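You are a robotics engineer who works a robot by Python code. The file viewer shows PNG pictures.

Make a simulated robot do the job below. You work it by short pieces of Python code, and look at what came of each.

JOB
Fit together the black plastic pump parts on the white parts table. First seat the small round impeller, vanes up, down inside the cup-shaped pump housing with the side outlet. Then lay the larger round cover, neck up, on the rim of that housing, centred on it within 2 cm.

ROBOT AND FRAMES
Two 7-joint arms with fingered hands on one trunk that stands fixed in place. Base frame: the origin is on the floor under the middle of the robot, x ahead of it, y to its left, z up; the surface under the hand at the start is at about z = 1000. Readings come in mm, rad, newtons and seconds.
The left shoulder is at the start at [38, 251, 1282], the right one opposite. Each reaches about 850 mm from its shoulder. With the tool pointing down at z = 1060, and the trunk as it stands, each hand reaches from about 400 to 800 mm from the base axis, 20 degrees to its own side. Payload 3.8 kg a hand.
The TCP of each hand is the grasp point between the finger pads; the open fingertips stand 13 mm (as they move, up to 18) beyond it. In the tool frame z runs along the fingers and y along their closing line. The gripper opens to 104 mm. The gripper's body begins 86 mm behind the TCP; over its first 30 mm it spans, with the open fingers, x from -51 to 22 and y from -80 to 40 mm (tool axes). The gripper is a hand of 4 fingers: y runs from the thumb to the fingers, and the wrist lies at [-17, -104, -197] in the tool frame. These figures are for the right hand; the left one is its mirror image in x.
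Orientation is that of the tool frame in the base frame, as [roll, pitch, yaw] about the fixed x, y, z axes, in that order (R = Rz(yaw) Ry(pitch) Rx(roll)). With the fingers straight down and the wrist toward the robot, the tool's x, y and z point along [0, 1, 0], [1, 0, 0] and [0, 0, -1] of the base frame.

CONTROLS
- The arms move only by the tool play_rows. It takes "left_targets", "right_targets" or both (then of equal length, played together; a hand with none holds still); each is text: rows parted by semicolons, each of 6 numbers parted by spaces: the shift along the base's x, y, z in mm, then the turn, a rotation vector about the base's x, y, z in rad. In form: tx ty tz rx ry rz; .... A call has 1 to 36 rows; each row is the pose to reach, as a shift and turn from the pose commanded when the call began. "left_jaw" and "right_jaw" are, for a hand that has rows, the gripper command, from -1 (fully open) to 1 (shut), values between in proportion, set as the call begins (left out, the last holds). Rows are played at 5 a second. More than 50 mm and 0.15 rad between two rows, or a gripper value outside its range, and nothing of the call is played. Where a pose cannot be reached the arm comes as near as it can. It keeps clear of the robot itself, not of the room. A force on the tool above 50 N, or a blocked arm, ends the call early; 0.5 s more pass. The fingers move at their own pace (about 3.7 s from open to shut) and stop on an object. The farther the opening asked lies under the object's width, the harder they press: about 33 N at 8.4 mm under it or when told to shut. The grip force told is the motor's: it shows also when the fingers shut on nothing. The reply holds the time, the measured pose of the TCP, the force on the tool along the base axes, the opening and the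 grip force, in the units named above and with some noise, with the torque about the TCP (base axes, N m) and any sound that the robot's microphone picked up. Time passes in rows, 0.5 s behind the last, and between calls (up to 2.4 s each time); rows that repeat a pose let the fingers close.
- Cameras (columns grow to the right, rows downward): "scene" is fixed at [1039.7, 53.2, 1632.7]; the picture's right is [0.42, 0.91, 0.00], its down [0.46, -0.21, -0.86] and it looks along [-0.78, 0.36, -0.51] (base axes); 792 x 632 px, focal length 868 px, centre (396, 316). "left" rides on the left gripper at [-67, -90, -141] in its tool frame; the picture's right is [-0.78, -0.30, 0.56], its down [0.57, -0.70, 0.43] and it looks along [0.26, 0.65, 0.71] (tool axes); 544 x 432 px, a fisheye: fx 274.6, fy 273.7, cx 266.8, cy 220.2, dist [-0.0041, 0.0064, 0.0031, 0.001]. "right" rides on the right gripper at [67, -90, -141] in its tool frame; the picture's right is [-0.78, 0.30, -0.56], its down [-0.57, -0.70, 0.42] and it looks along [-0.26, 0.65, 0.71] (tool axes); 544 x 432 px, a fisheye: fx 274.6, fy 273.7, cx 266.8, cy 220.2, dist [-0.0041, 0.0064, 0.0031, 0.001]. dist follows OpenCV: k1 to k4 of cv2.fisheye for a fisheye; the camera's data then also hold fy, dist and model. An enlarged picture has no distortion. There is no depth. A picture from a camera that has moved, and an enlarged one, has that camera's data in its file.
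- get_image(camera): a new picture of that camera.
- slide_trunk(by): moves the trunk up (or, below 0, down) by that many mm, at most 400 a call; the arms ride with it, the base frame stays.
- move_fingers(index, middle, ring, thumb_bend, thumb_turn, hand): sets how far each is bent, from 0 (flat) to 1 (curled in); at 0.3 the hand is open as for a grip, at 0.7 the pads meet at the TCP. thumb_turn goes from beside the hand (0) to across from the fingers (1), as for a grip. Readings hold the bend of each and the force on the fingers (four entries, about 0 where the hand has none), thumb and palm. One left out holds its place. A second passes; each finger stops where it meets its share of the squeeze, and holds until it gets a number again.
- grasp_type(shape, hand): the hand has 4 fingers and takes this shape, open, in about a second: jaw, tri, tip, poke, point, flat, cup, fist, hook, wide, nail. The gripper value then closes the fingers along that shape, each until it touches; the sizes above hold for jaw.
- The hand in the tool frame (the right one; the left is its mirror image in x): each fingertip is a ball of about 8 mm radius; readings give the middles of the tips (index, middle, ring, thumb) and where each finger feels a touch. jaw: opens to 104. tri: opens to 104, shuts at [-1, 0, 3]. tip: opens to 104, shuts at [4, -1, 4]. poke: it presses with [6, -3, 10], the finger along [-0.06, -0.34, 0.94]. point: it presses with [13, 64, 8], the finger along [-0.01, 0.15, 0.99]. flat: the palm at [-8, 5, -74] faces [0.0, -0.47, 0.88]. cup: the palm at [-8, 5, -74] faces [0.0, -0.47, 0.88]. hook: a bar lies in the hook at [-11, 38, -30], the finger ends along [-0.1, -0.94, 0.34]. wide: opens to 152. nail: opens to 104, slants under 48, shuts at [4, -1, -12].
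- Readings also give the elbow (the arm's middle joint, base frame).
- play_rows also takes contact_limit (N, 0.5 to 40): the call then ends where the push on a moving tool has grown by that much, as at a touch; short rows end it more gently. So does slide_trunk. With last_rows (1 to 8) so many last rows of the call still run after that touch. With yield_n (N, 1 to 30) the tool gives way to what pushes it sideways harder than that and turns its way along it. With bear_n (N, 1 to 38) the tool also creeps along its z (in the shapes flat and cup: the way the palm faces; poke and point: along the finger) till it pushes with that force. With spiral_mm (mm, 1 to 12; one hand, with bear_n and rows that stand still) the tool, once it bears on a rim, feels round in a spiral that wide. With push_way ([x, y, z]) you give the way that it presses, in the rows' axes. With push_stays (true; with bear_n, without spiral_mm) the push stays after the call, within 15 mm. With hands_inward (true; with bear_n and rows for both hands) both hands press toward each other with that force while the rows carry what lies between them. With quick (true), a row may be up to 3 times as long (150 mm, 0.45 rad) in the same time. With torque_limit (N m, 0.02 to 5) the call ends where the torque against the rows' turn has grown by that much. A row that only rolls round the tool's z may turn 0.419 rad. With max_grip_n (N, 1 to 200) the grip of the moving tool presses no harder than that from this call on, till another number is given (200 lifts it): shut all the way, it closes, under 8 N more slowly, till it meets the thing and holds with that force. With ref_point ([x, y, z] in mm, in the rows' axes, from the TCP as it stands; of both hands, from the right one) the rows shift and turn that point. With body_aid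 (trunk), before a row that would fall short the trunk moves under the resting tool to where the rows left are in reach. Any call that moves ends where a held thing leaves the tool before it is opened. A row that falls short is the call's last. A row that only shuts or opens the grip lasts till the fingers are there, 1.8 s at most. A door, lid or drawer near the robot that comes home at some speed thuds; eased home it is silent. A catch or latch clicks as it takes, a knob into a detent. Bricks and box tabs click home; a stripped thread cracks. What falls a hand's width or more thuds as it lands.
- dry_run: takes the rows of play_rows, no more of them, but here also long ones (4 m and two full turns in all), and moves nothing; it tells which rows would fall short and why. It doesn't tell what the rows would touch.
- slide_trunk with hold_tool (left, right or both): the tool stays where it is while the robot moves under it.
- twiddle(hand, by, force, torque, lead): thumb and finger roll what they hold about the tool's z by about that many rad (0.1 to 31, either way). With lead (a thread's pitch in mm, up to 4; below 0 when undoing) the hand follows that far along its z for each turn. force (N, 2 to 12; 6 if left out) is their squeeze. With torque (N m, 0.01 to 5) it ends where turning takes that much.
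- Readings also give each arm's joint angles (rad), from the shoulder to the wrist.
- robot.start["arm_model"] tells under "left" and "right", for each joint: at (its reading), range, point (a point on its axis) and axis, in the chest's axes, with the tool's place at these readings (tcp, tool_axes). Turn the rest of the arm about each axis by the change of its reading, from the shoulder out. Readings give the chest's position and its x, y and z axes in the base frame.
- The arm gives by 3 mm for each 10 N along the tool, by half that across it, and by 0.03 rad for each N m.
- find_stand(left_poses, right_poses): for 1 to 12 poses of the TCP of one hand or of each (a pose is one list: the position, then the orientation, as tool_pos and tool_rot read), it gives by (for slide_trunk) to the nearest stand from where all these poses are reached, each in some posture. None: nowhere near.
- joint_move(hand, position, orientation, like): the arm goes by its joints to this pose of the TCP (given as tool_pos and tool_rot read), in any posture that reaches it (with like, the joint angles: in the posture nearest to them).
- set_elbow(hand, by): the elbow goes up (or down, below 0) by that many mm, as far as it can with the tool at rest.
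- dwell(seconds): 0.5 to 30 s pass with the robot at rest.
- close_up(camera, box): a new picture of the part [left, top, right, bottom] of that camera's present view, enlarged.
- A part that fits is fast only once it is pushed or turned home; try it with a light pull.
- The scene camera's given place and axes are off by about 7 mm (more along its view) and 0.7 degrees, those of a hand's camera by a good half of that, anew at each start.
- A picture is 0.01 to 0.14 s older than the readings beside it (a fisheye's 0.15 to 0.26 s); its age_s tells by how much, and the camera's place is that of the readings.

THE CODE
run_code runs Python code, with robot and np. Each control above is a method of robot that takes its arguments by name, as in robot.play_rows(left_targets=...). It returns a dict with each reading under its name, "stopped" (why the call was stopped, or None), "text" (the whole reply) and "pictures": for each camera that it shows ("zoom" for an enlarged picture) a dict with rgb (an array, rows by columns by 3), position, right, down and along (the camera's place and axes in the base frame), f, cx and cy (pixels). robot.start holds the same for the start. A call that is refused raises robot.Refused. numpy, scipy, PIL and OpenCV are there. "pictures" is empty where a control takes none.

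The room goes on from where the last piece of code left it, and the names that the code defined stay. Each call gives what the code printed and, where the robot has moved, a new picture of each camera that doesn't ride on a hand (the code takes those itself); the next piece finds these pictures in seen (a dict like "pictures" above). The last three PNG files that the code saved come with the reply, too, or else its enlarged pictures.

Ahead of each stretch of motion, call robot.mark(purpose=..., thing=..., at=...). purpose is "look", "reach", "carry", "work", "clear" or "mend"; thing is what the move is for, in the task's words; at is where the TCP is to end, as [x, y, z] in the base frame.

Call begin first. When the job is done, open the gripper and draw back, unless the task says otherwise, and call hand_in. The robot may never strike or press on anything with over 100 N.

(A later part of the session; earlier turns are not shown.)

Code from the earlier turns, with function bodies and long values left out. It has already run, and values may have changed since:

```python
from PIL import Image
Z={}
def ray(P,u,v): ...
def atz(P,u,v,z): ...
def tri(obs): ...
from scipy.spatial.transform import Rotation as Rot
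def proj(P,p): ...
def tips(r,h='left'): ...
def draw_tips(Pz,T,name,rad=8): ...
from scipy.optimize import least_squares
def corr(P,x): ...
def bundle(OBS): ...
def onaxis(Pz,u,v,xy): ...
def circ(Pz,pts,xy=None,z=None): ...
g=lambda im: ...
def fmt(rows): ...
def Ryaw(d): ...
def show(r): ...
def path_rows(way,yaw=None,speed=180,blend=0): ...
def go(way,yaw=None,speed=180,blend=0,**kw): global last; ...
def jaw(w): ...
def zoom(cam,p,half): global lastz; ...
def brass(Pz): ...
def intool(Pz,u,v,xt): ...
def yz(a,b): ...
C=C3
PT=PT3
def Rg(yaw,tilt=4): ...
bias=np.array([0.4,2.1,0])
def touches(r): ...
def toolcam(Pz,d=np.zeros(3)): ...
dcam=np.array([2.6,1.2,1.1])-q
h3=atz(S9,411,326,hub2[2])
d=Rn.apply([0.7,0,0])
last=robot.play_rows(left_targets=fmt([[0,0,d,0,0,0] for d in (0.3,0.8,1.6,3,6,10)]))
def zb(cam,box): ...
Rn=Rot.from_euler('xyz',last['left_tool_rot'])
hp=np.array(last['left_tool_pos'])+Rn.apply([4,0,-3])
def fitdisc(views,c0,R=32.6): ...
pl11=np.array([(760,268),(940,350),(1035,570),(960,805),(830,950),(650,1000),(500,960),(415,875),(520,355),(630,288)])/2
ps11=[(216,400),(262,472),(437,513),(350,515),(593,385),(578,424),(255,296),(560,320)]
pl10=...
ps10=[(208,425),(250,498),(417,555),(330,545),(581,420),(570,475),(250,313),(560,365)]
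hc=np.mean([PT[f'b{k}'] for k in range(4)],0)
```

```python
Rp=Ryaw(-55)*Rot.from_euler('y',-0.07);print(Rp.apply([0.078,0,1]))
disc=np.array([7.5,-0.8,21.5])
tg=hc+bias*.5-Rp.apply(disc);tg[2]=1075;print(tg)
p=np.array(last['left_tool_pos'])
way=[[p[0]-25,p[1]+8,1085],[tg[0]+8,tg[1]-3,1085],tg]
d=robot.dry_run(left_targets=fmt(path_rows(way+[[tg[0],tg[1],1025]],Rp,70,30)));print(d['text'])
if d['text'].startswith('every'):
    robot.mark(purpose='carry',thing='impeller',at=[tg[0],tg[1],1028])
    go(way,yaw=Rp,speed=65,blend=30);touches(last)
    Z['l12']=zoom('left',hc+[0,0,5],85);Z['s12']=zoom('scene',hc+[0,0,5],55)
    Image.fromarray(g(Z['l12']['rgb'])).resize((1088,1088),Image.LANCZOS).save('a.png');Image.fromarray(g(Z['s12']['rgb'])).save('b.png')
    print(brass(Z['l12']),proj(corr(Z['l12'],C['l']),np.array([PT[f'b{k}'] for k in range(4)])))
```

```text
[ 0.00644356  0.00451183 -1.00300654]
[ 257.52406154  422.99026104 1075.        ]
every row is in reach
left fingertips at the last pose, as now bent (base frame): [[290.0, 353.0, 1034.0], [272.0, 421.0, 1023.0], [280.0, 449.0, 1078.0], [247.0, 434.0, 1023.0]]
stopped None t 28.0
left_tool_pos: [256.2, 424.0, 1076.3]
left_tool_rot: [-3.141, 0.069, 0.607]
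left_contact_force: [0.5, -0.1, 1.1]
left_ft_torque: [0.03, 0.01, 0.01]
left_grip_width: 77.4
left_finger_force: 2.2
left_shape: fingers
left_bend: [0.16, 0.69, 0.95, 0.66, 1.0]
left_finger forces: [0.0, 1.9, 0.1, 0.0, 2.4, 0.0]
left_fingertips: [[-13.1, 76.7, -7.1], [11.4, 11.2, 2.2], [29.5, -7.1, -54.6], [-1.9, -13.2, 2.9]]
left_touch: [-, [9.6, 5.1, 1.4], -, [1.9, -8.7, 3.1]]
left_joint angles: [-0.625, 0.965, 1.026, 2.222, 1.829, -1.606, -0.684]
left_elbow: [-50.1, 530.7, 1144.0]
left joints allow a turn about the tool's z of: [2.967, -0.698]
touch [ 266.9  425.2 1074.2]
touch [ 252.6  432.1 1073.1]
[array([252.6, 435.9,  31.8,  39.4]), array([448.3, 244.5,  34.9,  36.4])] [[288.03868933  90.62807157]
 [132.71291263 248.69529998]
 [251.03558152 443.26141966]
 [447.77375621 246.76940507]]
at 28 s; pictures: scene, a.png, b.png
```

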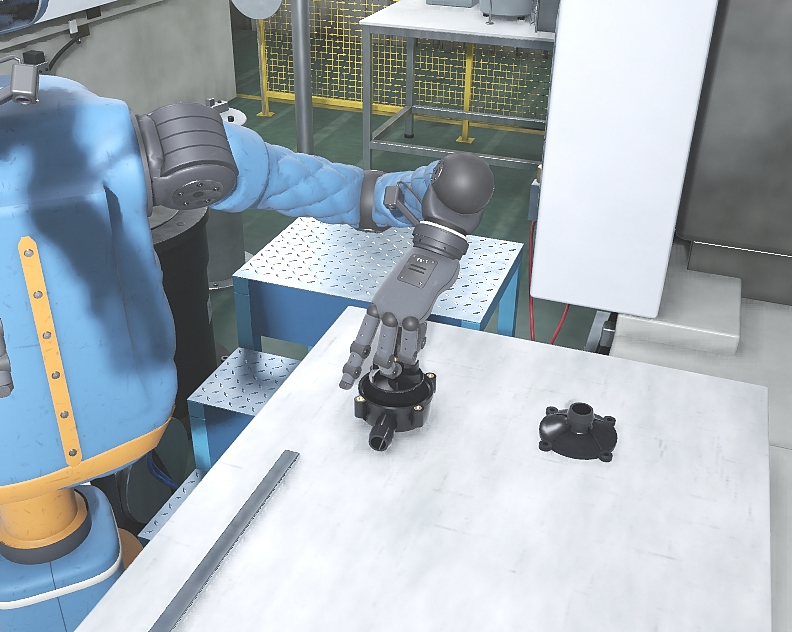

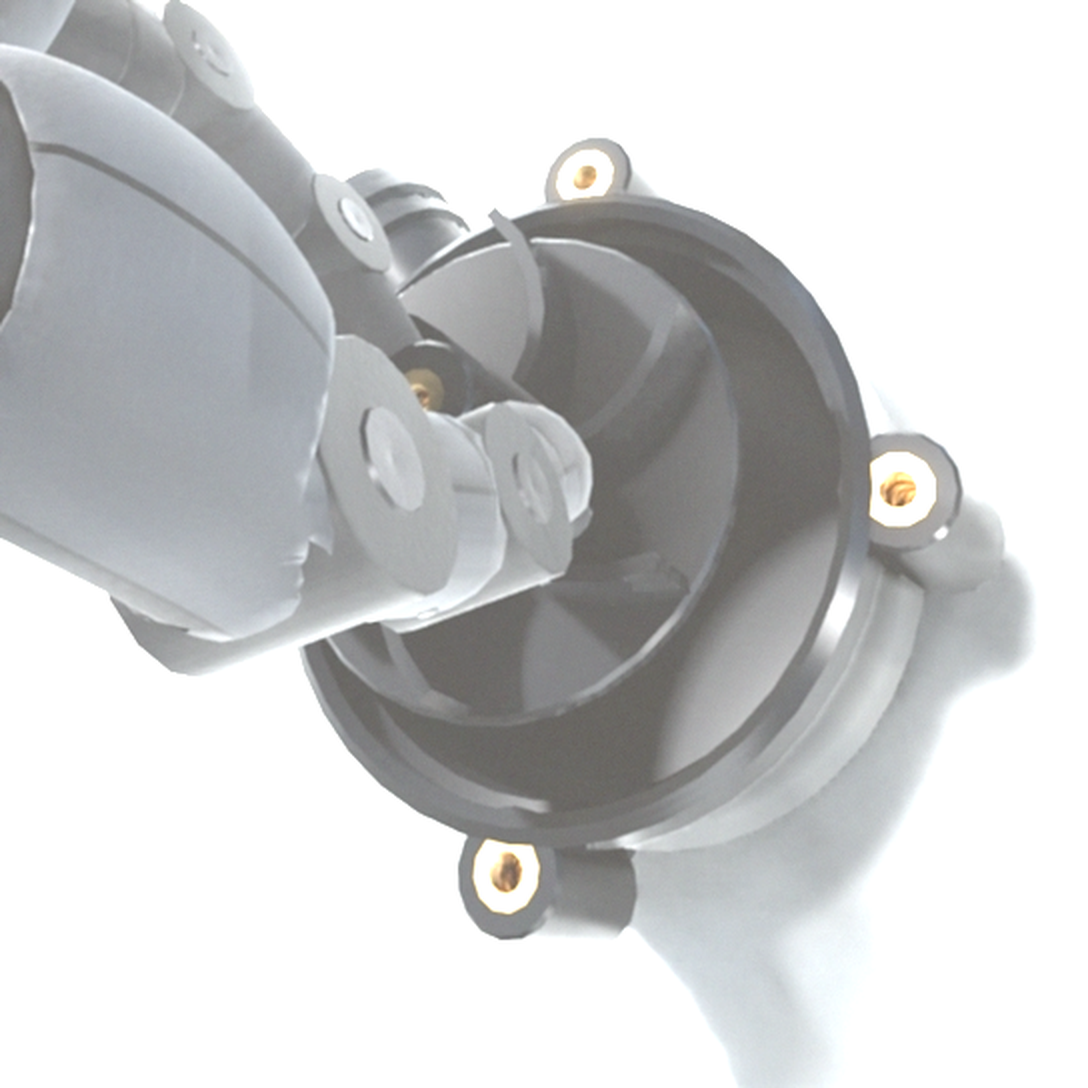

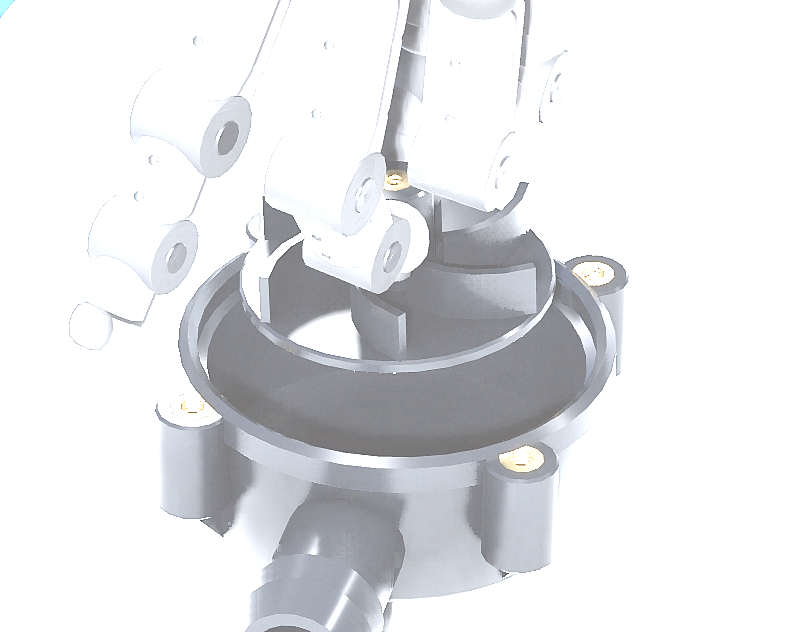

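```python
L12=corr(Z['l12'],C['l']);S12=corr(Z['s12'],C['s'])
bs={0:(292.5,87.8),2:(252.6,435.9),3:(448.3,244.5)}
sol=least_squares(lambda x:np.concatenate([proj({**L12,'position':L12['position']+x},PT[f'b{k}'])[0]-bs[k] for k in bs]),np.zeros(3));print(sol.x,sol.fun)
L12['position']=L12['position']+sol.x
pl=np.array([(545,239),(680,297),(738,440),(690,590),(600,688),(500,720),(400,700),(328,640),(402,297),(470,251)])/2
ps=[(241,280),(265,322),(404,362),(330,354),(554,275),(535,316),(296,233),(530,230)]
x,e=fitdisc([(L12,pl),(S12,ps)],[262,426,1055]);print(x,e,hc)
print(fitdisc([(L12,pl)],[262,426,1055]))
print('hub top',tri([(L12,211,198),(S12,395,179)]))
```

```text
[-0.5298052   1.53962705  2.01009565] [-2.25446784  1.16041066  1.62282679  0.87961909  0.20176066 -1.79754911]
[ 261.914  426.617 1055.827   -0.093   -0.028] 1.56 [ 261.76197768  426.02434305 1041.4063298 ]
(array([ 261.013,  426.651, 1056.988,   -0.006,   -0.029]), np.float64(0.5))
hub top (array([ 260. ,  425.7, 1079.9]), [0.4, 0.4])
at 28 s; pictures: none, as the robot has not moved
```

```python
dz=[-4,-9,-14,-19,-24,-29,-34,-39,-43,-45,-46.3,-47.5,-48.5,-49.5,-50.5,-51.5,-52.5]
last=robot.play_rows(left_targets=fmt([[0,0,d,0,0,0] for d in dz]),contact_limit=2.5);show(last);touches(last)
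Z['l13']=zoom('left',hc+[0,0,-5],90);Z['s13']=zoom('scene',hc+[0,0,5],55)
Image.fromarray(g(Z['l13']['rgb'])).resize((1088,1088),Image.LANCZOS).save('a.png');Image.fromarray(g(Z['s13']['rgb'])).save('b.png')
```

```text
stopped stopped in row 16 (left hand): the force on the tool changed by as much as was asked; the commanded pose now lies on the row's line, as far along as the tool got t 31.7
left_tool_pos: [255.1, 421.8, 1026.7]
left_tool_rot: [-3.141, 0.069, 0.607]
left_contact_force: [0.4, -0.1, 0.4]
left_ft_torque: [0.01, -0.01, 0.01]
left_grip_width: 77.4
left_finger_force: 3.1
left_shape: fingers
left_bend: [0.16, 0.7, 0.95, 0.66, 1.0]
left_finger forces: [0.1, 2.2, 0.0, 0.0, 3.4, 0.0]
left_fingertips: [[-13.1, 76.7, -7.1], [10.9, 11.0, 1.4], [29.5, -7.1, -54.6], [-1.9, -13.2, 2.9]]
left_touch: [-, [11.2, 4.6, 3.5], -, [1.7, -10.1, 5.2]]
left_joint angles: [-0.663, 0.906, 0.915, 2.204, 1.733, -1.518, -0.785]
left_elbow: [-66.0, 519.1, 1132.6]
left joints allow a turn about the tool's z of: [2.967, -0.698]
stopped in row 16 (left hand): the force on the tool changed by as much as was asked; the commanded pose now lies on the row's line, as far along as the tool got
touch [ 266.7  424.3 1022.4]
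touch [ 250.4  430.9 1021.4]
at 32 s; pictures: scene, a.png, b.png
```

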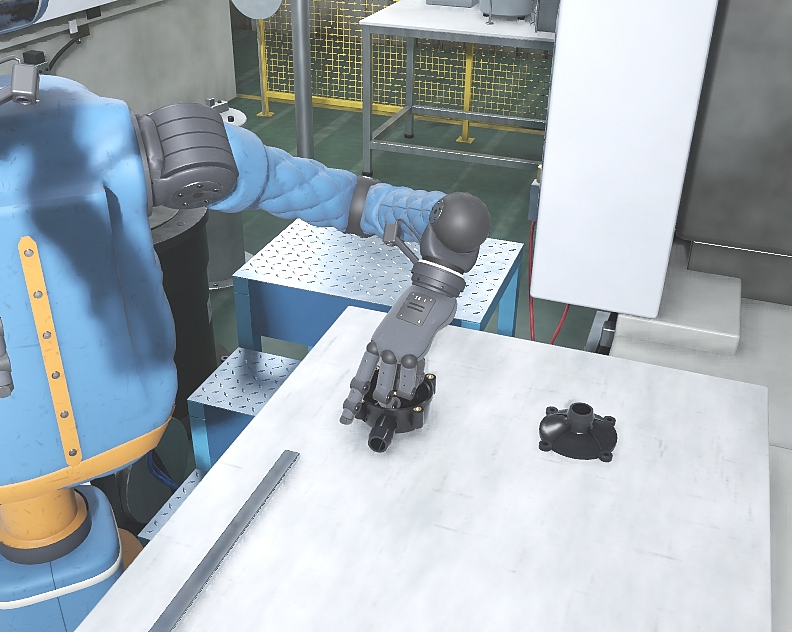

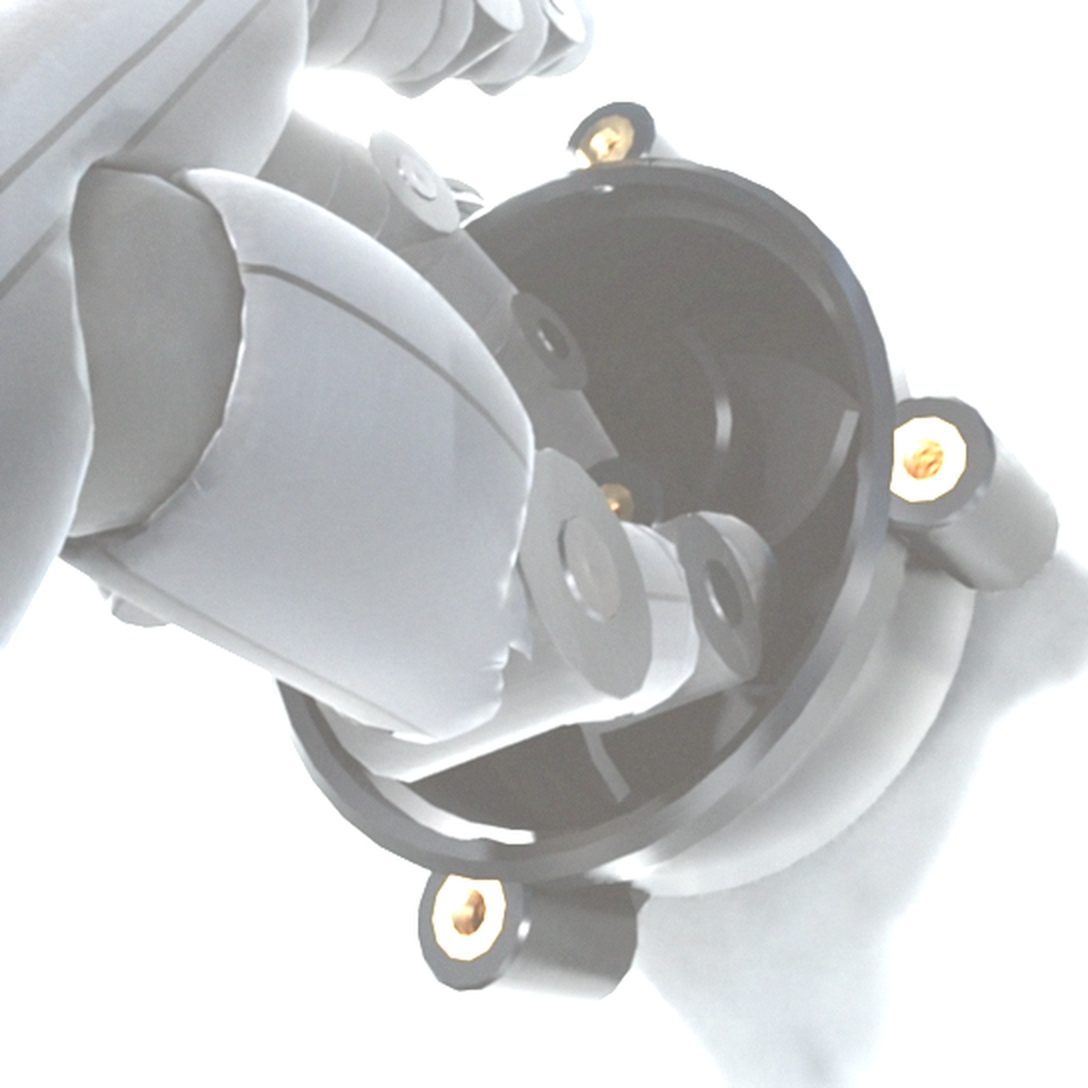

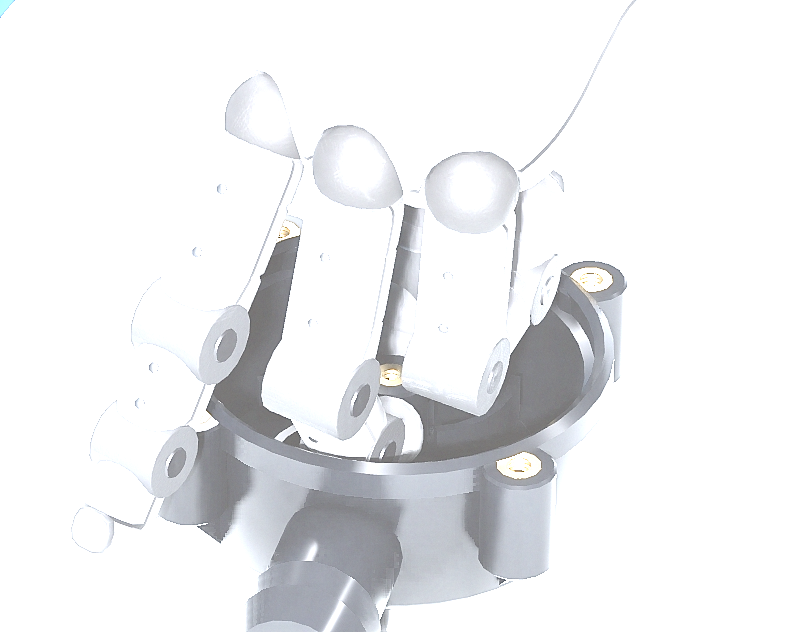

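```python
robot.mark(purpose='clear',thing='impeller',at=[254,423,1080])
last=robot.move_fingers(thumb_bend=0.615,middle=0.675,hand='left');show(last);touches(last)
ff=last['left_finger forces']
if min(ff[1],ff[4])<0.5:
    b=Rp.apply([0,-1.5,0])
    last=robot.play_rows(left_targets=fmt([[b[0]*k,b[1]*k,d,0,0,0] for k,d in ((0,2),(.3,7),(1,15),(1,27),(1,41),(1,53))]));show(last)
Z['l14']=zoom('left',hc+[0,0,-10],75);Z['s14']=zoom('scene',hc+[0,0,5],55)
Image.fromarray(g(Z['l14']['rgb'])).resize((1088,1088),Image.LANCZOS).save('a.png');Image.fromarray(g(Z['s14']['rgb'])).save('b.png')
```

```text
stopped None t 32.8
left_tool_pos: [256.1, 422.9, 1027.4]
left_tool_rot: [-3.141, 0.069, 0.607]
left_contact_force: [-0.2, -0.3, 2.8]
left_mean force: [0.13, -0.38, 0.72]
left_ft_torque: [0.02, 0.0, 0.01]
left_grip_width: 83.8
left_finger_force: 4.3
left_shape: fingers
left_bend: [0.16, 0.69, 0.95, 0.55, 1.0]
left_finger forces: [0.0, 4.1, 0.0, 0.1, 4.4, 0.0]
left_fingertips: [[-13.1, 76.7, -7.1], [10.5, 12.0, 1.0], [29.5, -7.1, -54.6], [0.8, -20.1, 2.0]]
left_touch: [-, [12.9, 42.1, -13.3], -, [-2.0, -37.5, -12.5]]
left_joint angles: [-0.663, 0.906, 0.916, 2.206, 1.735, -1.52, -0.784]
left_elbow: [-65.3, 518.6, 1133.4]
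touch [ 291.4  396.2 1039.8]
touch [ 233.8  453.  1040. ]
at 33 s; pictures: scene, a.png, b.png
```

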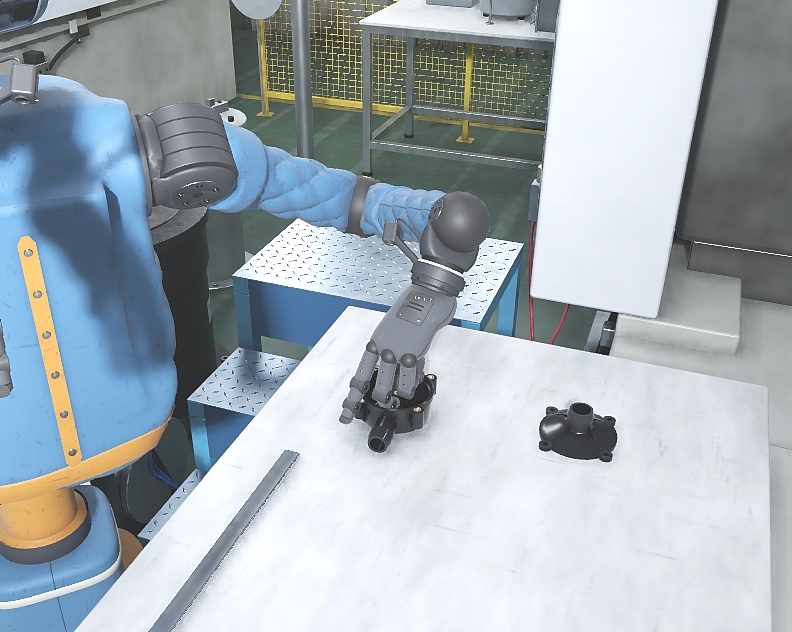

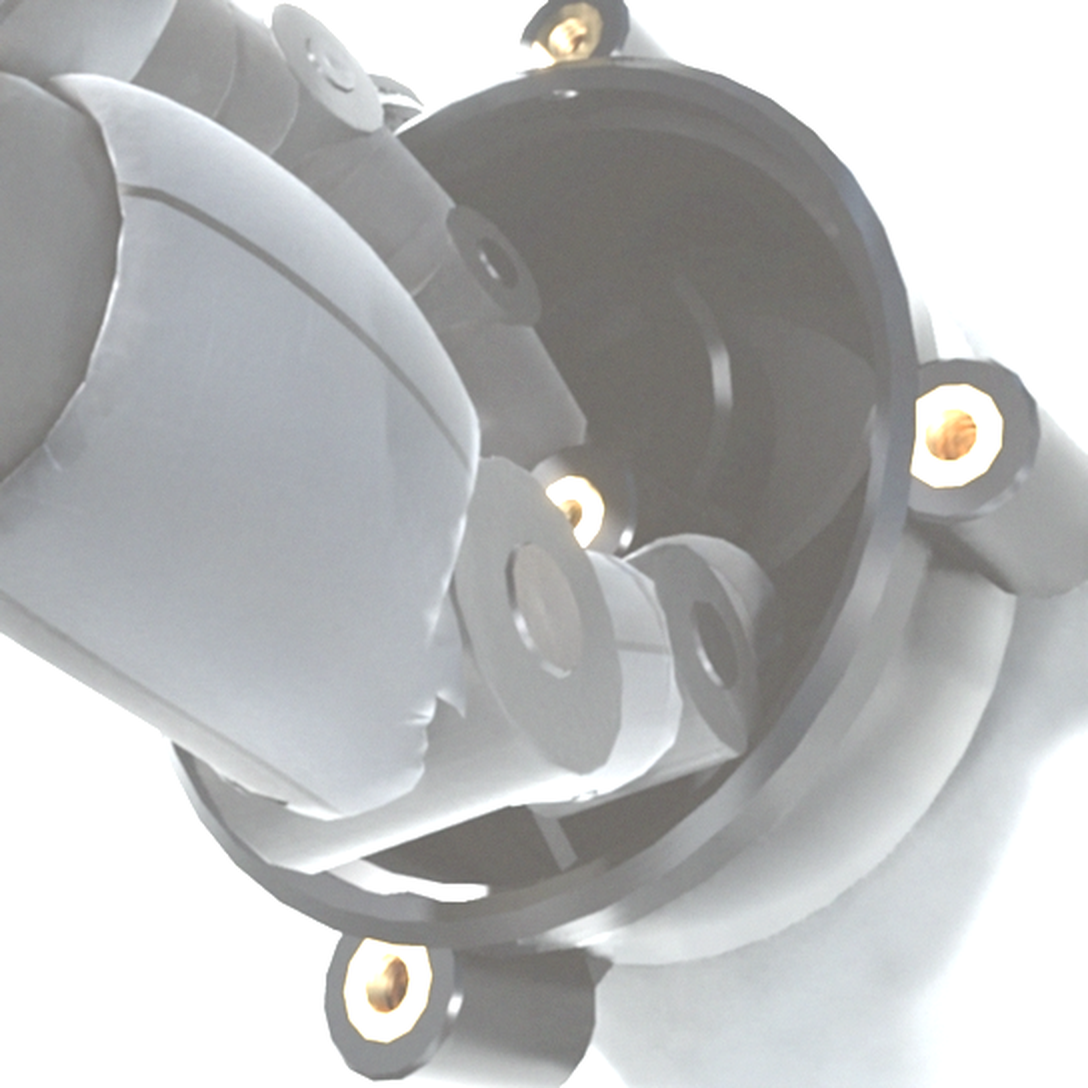

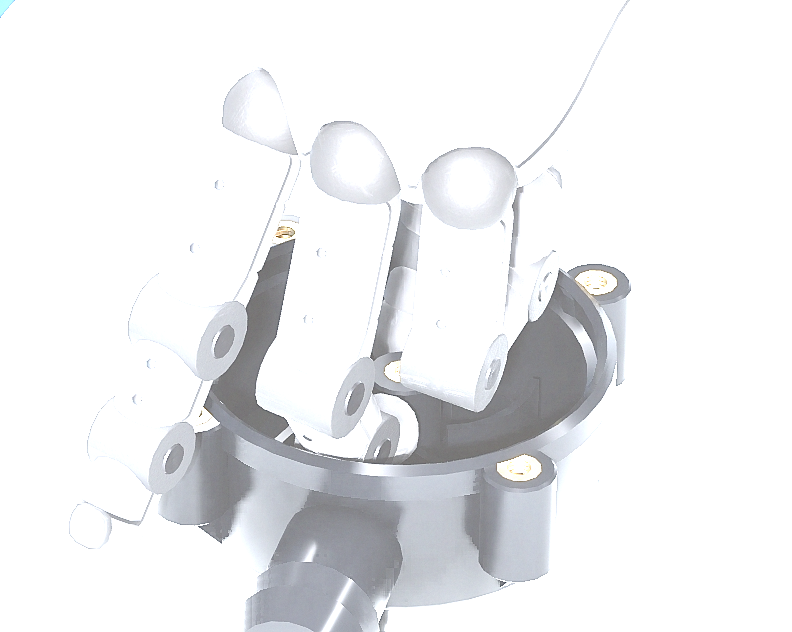

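```python
last=robot.move_fingers(thumb_bend=0.642,hand='left');show(last);touches(last)
ff=last['left_finger forces']
if min(ff[1],ff[4])<0.4:
    b=Rp.apply([0,-1.5,0])
    last=robot.play_rows(left_targets=fmt([[b[0]*k,b[1]*k,d,0,0,0] for k,d in ((0,2),(.3,7),(1,15),(1,27),(1,41),(1,53))]));show(last)
Z['l14']=zoom('left',hc+[0,0,-10],75);Z['s14']=zoom('scene',hc+[0,0,5],55)
Image.fromarray(g(Z['l14']['rgb'])).resize((1088,1088),Image.LANCZOS).save('a.png');Image.fromarray(g(Z['s14']['rgb'])).save('b.png')
```

```text
stopped None t 33.7
left_tool_pos: [255.9, 423.4, 1027.2]
left_tool_rot: [-3.141, 0.069, 0.607]
left_contact_force: [-0.6, 0.5, 2.0]
left_mean force: [-0.28, 0.33, 2.85]
left_ft_torque: [-0.01, -0.03, -0.04]
left_grip_width: 80.1
left_finger_force: 1.8
left_shape: fingers
left_bend: [0.16, 0.67, 0.95, 0.52, 1.0]
left_finger forces: [0.0, 2.8, 0.0, 0.0, 0.1, 0.1]
left_fingertips: [[-13.1, 76.7, -7.1], [11.4, 14.3, 0.6], [29.5, -7.1, -54.6], [-0.8, -15.7, 1.6]]
left_touch: [-, [6.8, 11.0, 9.0], -, -]
left_joint angles: [-0.663, 0.906, 0.916, 2.204, 1.733, -1.52, -0.785]
left_elbow: [-65.6, 520.9, 1132.9]
touch [ 267.2  417.9 1017.7]
stopped None t 35.5
left_tool_pos: [254.3, 426.3, 1078.6]
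left_tool_rot: [-3.141, 0.069, 0.607]
left_contact_force: [-0.4, -0.4, -0.5]
left_ft_torque: [-0.04, -0.03, -0.04]
left_grip_width: 79.8
left_finger_force: 0.0
left_shape: fingers
left_bend: [0.16, 0.65, 0.95, 0.52, 1.0]
left_finger forces: [0.0, 0.0, 0.0, 0.1, 0.1, 0.1]
left_fingertips: [[-13.1, 76.7, -7.1], [10.4, 14.6, 1.8], [29.5, -7.1, -54.6], [-0.8, -15.7, 1.6]]
left_joint angles: [-0.627, 0.967, 1.038, 2.218, 1.838, -1.614, -0.686]
left_elbow: [-50.5, 530.7, 1144.6]
left joints allow a turn about the tool's z of: [2.793, -0.698]
at 35 s; pictures: scene, a.png, b.png
```

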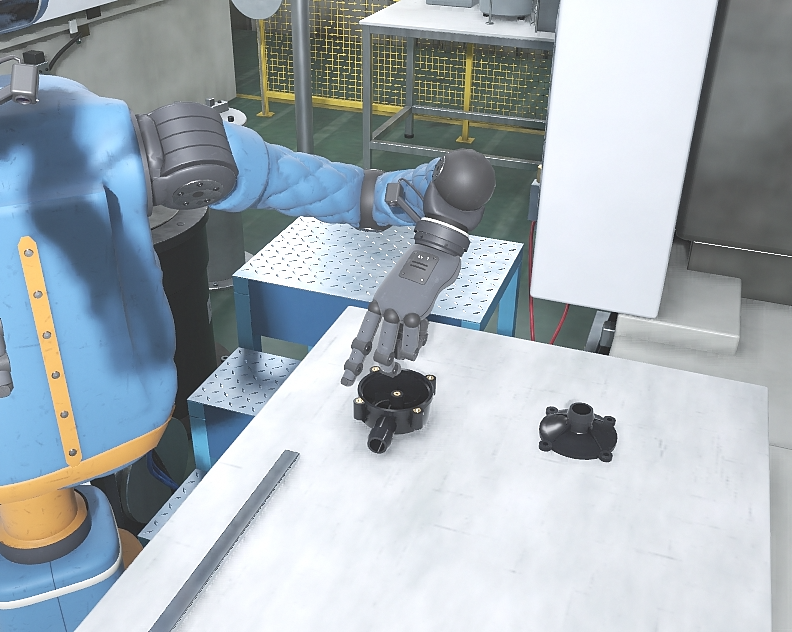

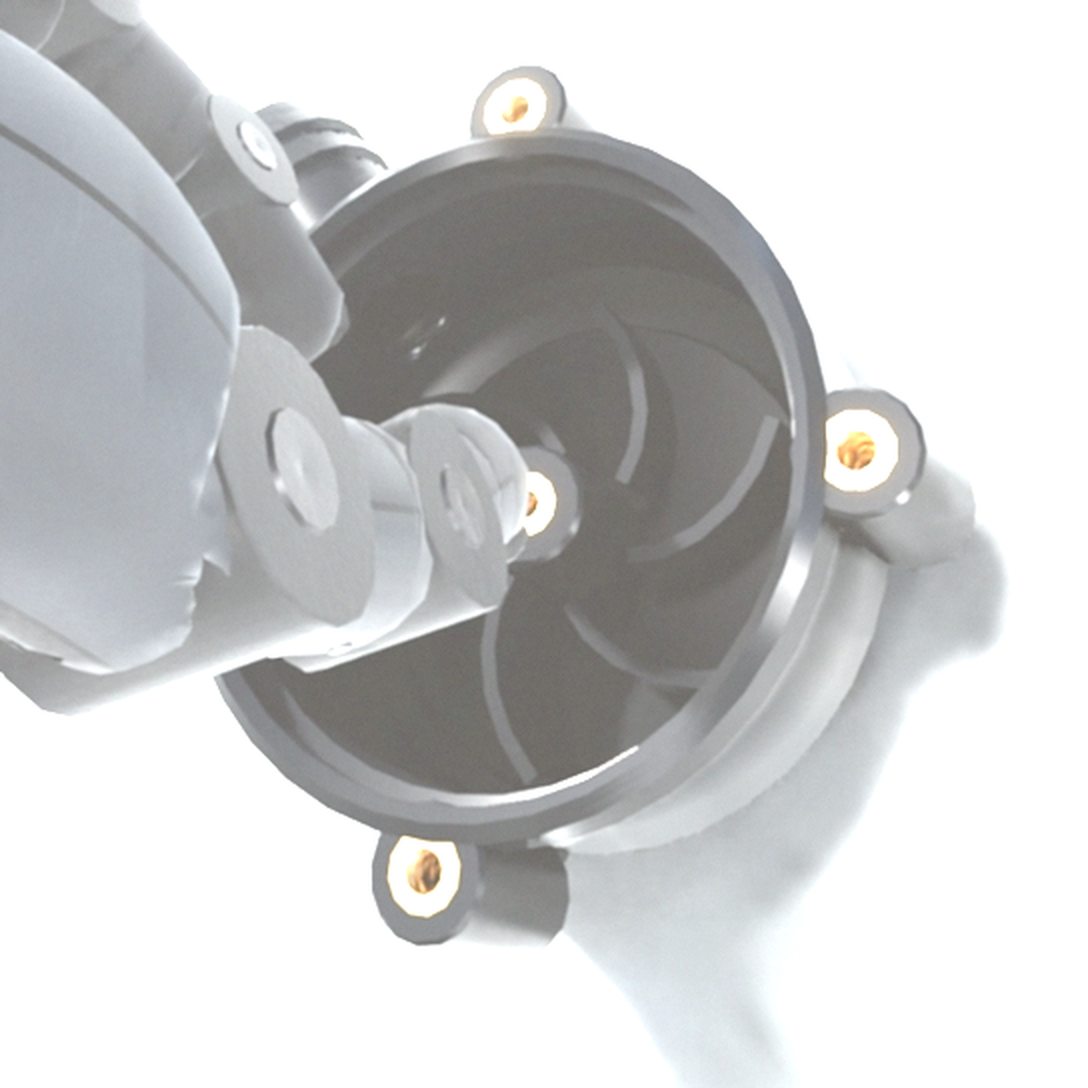

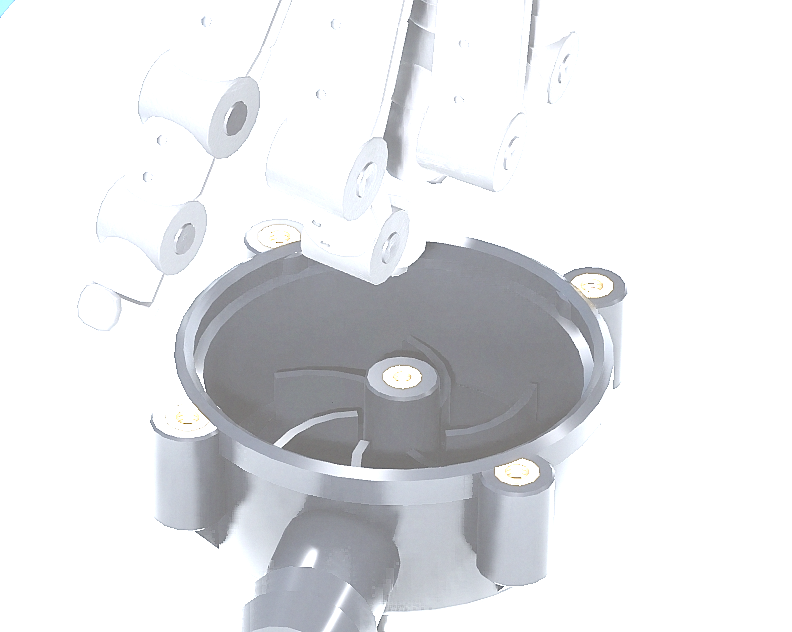

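```python
S14=corr(Z['s14'],C['s']);L14=corr(Z['l14'],C['l'])
print(brass(Z['s14']),brass(Z['l14']))
B=np.array([atz(S14,u,v,hc[2]) for u,v in [(187,417),(517,470),(591,286),(277,236)]]);hc2=B.mean(0)
ang=lambda A:np.mean([np.degrees(np.arctan2(*(a-A.mean(0))[[1,0]]))%90 for a in A])
print('housing',hc2,ang(B))
bs={0:(258,54),2:(212.3,436),3:(428,225.5)}
sol=least_squares(lambda x:np.concatenate([proj({**L14,'position':L14['position']+x},B[k])[0]-bs[k] for k in bs]),np.zeros(3));print(sol.x)
L14['position']=L14['position']+sol.x
print('hub',tri([(S14,402,376),(L14,263,252)]))
Zc=corr(Z['c'],C['s'])
E=np.array([atz(Zc,*e,PT['e0'][2]) for e in [(185.5,401),(554.5,465.5),(575.5,251.5),(226.5,193.5)]]);cc=E.mean(0);print('cover',cc,ang(E))
print('neck top',circ(Zc,[(333,183),(478,196),(400,148),(410,231)],cc))
print('barb bottom',circ(Zc,[(317,220),(483,238),(405,278)],cc))
print('cover bottom',circ(Zc,[(415,498),(300,478),(500,490),(610,425),(155,365)],cc))
o,d=ray(Zc,450,297);n=np.array([-np.sin(np.radians(4.2)),np.cos(np.radians(4.2)),0]);q=o+d*((cc-o)@n)/(d@n);print('rib top',q[2],np.linalg.norm((q-cc)[:2]))
way=[[cc[0],cc[1],1080],[cc[0],cc[1],1026],[cc[0],cc[1],1090],[hc2[0],hc2[1],1090],[hc2[0],hc2[1],1064]]
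print(robot.dry_run(left_targets=fmt([[*(np.array(w)-last['left_tool_pos']),*(Ryaw(-41)*Rp.inv()).as_rotvec()] for w in way]))['text'])
```

```text
[array([516.7, 471.2,  25.6,  43.5]), array([186.5, 417.2,  25.4,  41.9]), array([401.7, 376.4,  21.9,  37.6]), array([591.7, 285.2,  23.3,  41. ]), array([278.7, 236. ,  22.5,  40.9])] [array([211.5, 436.2,  35.6,  42.4]), array([267.7, 250.9,  16.4,  27.7]), array([427.2, 224.6,  37.8,  39.6]), array([256.6,  54.4,  14.1,  16.6])]
housing [ 265.27522032  423.40590223 1041.4063298 ] 5.022788674513746
[-0.20596715 -0.16677037  3.63321873]
hub (array([ 261.9,  427. , 1031.5]), [0.1, 0.1])
cover [ 388.35955748  605.11095868 1005.08762628] 4.264049983590251
neck top (array([1037.7,   13.6]), np.float64(0.44))
barb bottom (array([1028.3,   15.7]), np.float64(0.37))
cover bottom (array([999.6,  45.8]), np.float64(0.3))
rib top 1022.6270168447631 16.209804635602005
every row is in reach
left fingertips at the last pose, as now bent (base frame): [[316.0, 361.0, 1072.0], [285.0, 420.0, 1064.0], [281.0, 449.0, 1120.0], [254.0, 432.0, 1064.0]]
at 35 s; pictures: scene
```

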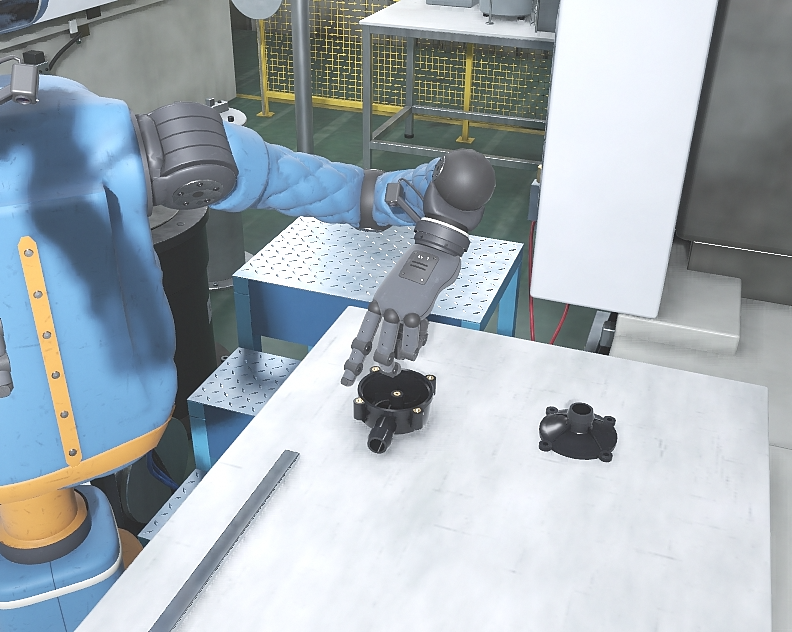

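```python
Rc=Rg(-39,1.5)
tc=cc+bias*.5-Rc.apply([1.2,0.5,3.5]);tc[2]=1029.5;print(tc)
robot.mark(purpose='reach',thing='cover',at=list(tc))
go([[tc[0]-5,tc[1]-8,1082],[tc[0],tc[1],1058]],yaw=Rc,speed=100,blend=40,left_jaw=jaw(44),max_grip_n=12)
Z['l15']=zoom('left',cc+[0,0,25],80);Z['s15']=zoom('scene',cc+[0,0,30],60)
Image.fromarray(g(Z['l15']['rgb'])).resize((1088,1088),Image.LANCZOS).save('a.png');draw_tips(corr(Z['s15'],C['s']),tips(last),'b.png')
print(2*proj(corr(Z['l15'],C['l']),np.vstack([E,[cc[0],cc[1],1037.7]])))
```

```text
[ 387.3447316  605.6005938 1029.5      ]
stopped None t 38.1
left_tool_pos: [390.3, 603.0, 1058.8]
left_tool_rot: [3.121, 0.001, 0.892]
left_contact_force: [-0.5, 0.7, -0.9]
left_ft_torque: [0.01, -0.04, 0.01]
left_grip_width: 43.8
left_finger_force: 0.0
left_shape: tri
left_bend: [0.53, 0.53, 0.95, 0.53, 1.0]
left_finger forces: [0.0, 0.0, 0.0, 0.0, 0.1, 0.0]
left_fingertips: [[-10.6, 30.0, 4.0], [11.4, 30.6, 3.9], [29.5, -7.1, -54.6], [0.7, -29.8, 3.6]]
left_joint angles: [-0.436, 1.368, 0.635, 1.4, 1.923, -1.302, -1.016]
left_elbow: [33.6, 569.3, 1229.9]
left joints allow a turn about the tool's z of: [1.92, -3.84]
[[722.66668751 210.65771898]
 [349.73304131 440.532422  ]
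 [484.40815604 893.5199174 ]
 [961.15484108 657.7348456 ]
 [488.90653153 466.70287924]]
at 38 s; pictures: scene, a.png, b.png
```

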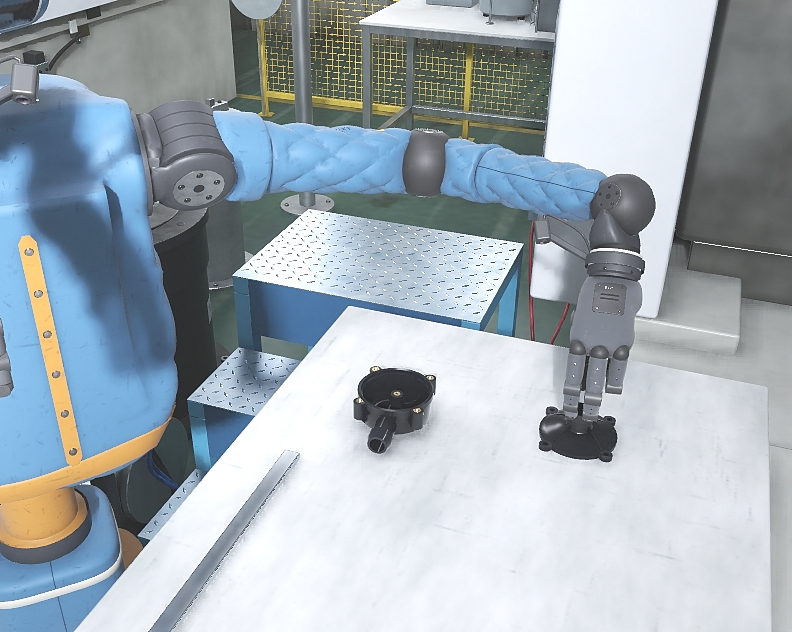

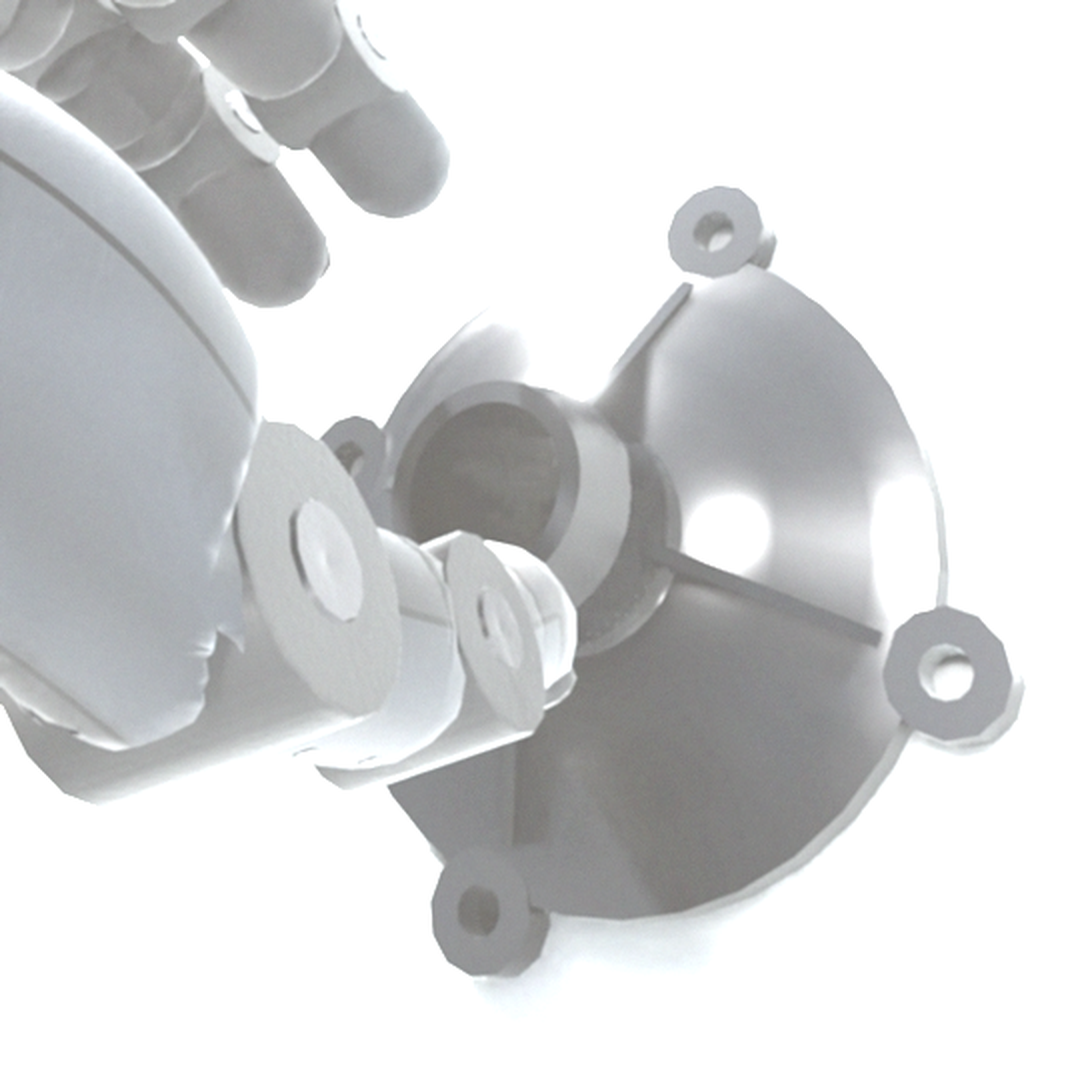

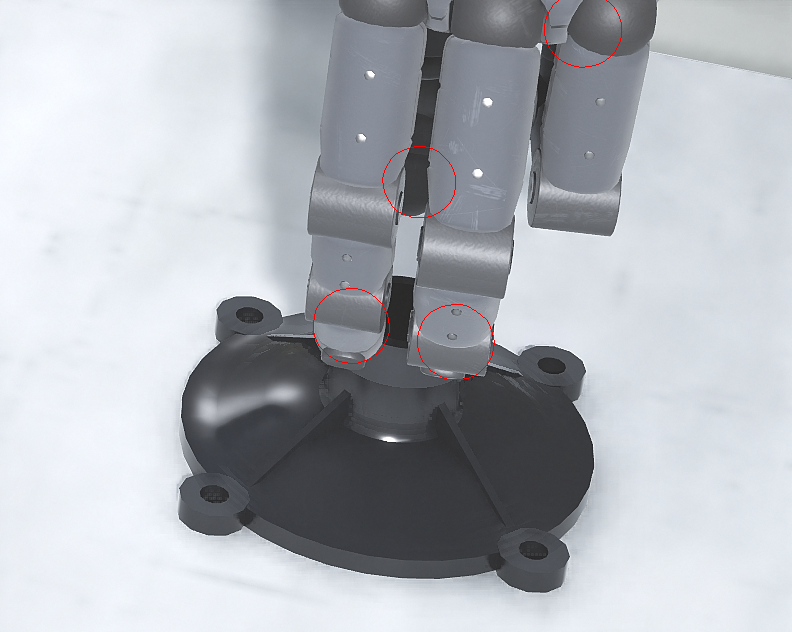

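```python
Rn=Rot.from_euler('xyz',last['left_tool_rot'])
def relpos(Pz,model,pix,Rn,x0):
    Q=toolcam(Pz,dcam)
    s=least_squares(lambda x:(proj(Q,Rn.inv().apply(model+x))-np.array(pix)/2).ravel(),x0);print(s.fun.round(1));return s.x
model=np.vstack([E,[cc[0],cc[1],1037.7]])-cc
rel=relpos(Z['l15'],model,[(714,231),(345,459),(478,911),(946,673),(483,481)],Rn,[0,0,-54]);print(rel,rel+last['left_tool_pos'],Rn.inv().apply(rel*[1,1,0]))
sh=rel-Rn.apply([1.0,0.5,3.5]);print(sh)
```

```text
[-0.2 -0.7 -0.2 -1.5 -0.2 -2.   0.9  1.1 -0.4  2.5]
[ -0.20822555   6.14745951 -56.71765844] [ 390.09177445  609.14745951 1002.08234156] [ 4.654008   -4.02084264 -0.08746652]
[ -1.27906684   5.73095732 -53.22769786]
at 38 s; pictures: none, as the robot has not moved
```

```python
rows=[[-.4*k,3.8*k,d,0,0,0] for k,d in ((.5,-3),(1,-7.5),(1,-12.5),(1,-17.5),(1,-22),(1,-25.5),(1,-27.5),(1,-29))]
last=robot.play_rows(left_targets=fmt(rows),contact_limit=3);show(last);touches(last)
Z['l16']=zoom('left',cc+[0,0,15],90);Z['s16']=zoom('scene',cc+[0,0,20],60)
Image.fromarray(g(Z['l16']['rgb'])).resize((1088,1088),Image.LANCZOS).save('a.png');draw_tips(corr(Z['s16'],C['s']),tips(last),'b.png')
```

```text
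stopped None t 40.2
left_tool_pos: [387.4, 609.1, 1030.6]
left_tool_rot: [3.121, 0.0, 0.894]
left_contact_force: [-0.1, -0.9, -0.3]
left_ft_torque: [0.03, 0.02, -0.01]
left_grip_width: 43.8
left_finger_force: 0.1
left_shape: tri
left_bend: [0.53, 0.53, 0.95, 0.53, 1.0]
left_finger forces: [0.1, 0.1, 0.0, 0.0, 0.0, 0.0]
left_fingertips: [[-10.6, 30.0, 4.0], [11.4, 30.6, 3.9], [29.5, -7.1, -54.6], [0.7, -29.8, 3.6]]
left_joint angles: [-0.496, 1.379, 0.593, 1.372, 1.979, -1.223, -1.084]
left_elbow: [34.9, 572.3, 1228.4]
left joints allow a turn about the tool's z of: [1.222, -4.189]
at 40 s; pictures: scene, a.png, b.png
```

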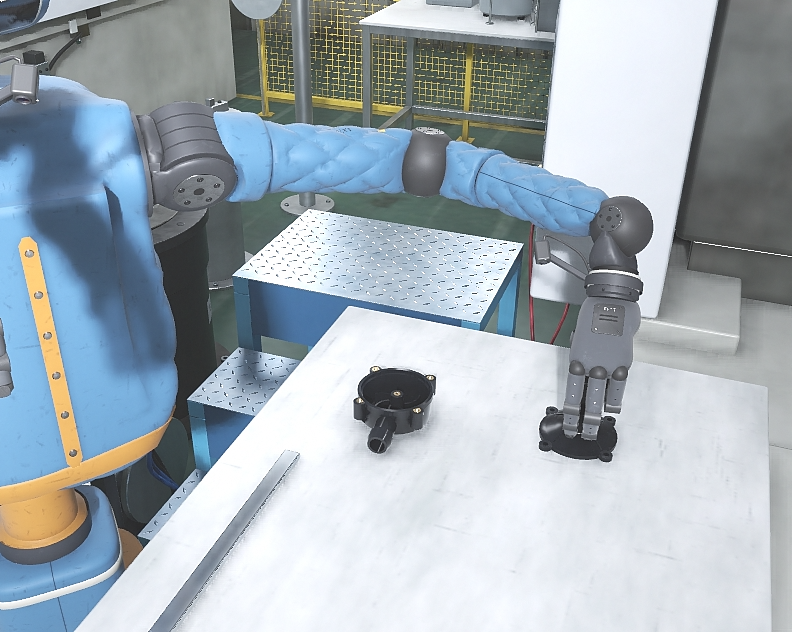

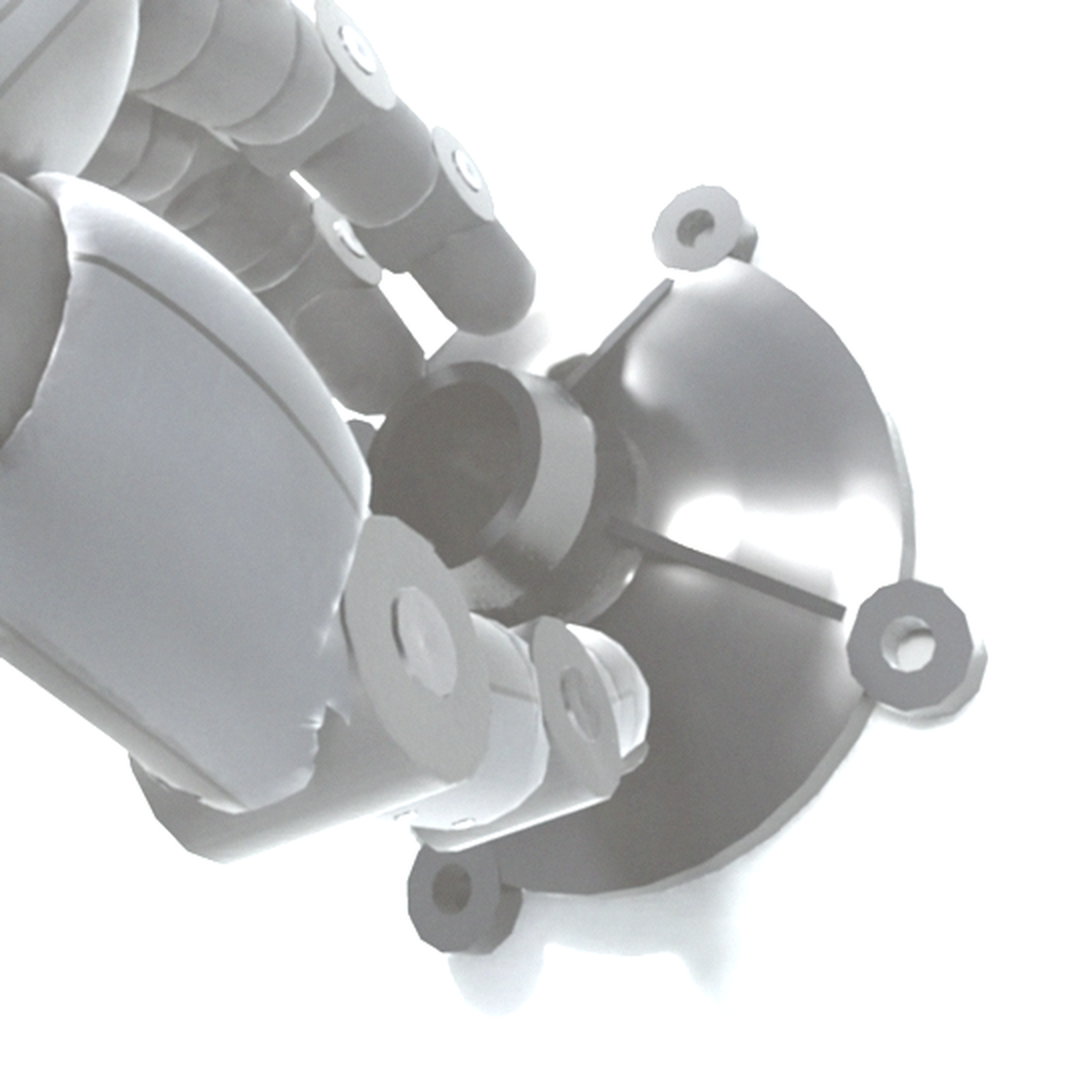

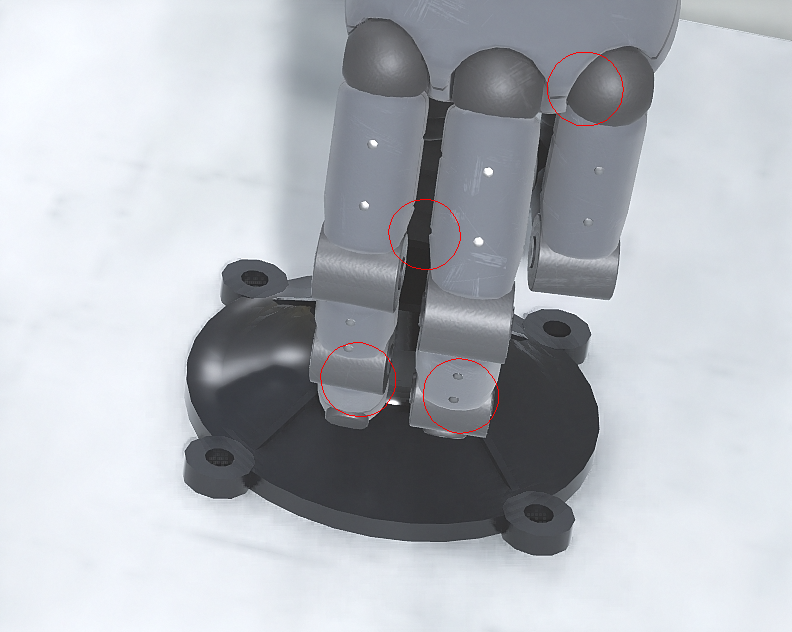

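```python
Rn=Rot.from_euler('xyz',last['left_tool_rot'])
rel=relpos(Z['l16'],model[[0,2,3,4]],[(696,228),(451,889),(908,644),(450,475)],Rn,[0,0,-25]);print(rel,rel+last['left_tool_pos'],Rn.inv().apply(rel*[1,1,0]))
sh=rel-Rn.apply([1.0,0.5,3.5]);print(sh)
```

```text
[-0.2  2.4  0.1 -0.5  0.3  2.8 -0.2 -4.5]
[  1.20241356   0.75601762 -26.40724729] [ 388.60241356  609.85601762 1004.19275271] [1.34244868 0.46379016 0.00955202]
[  0.13022197   0.33465425 -22.91828497]
at 40 s; pictures: none, as the robot has not moved
```

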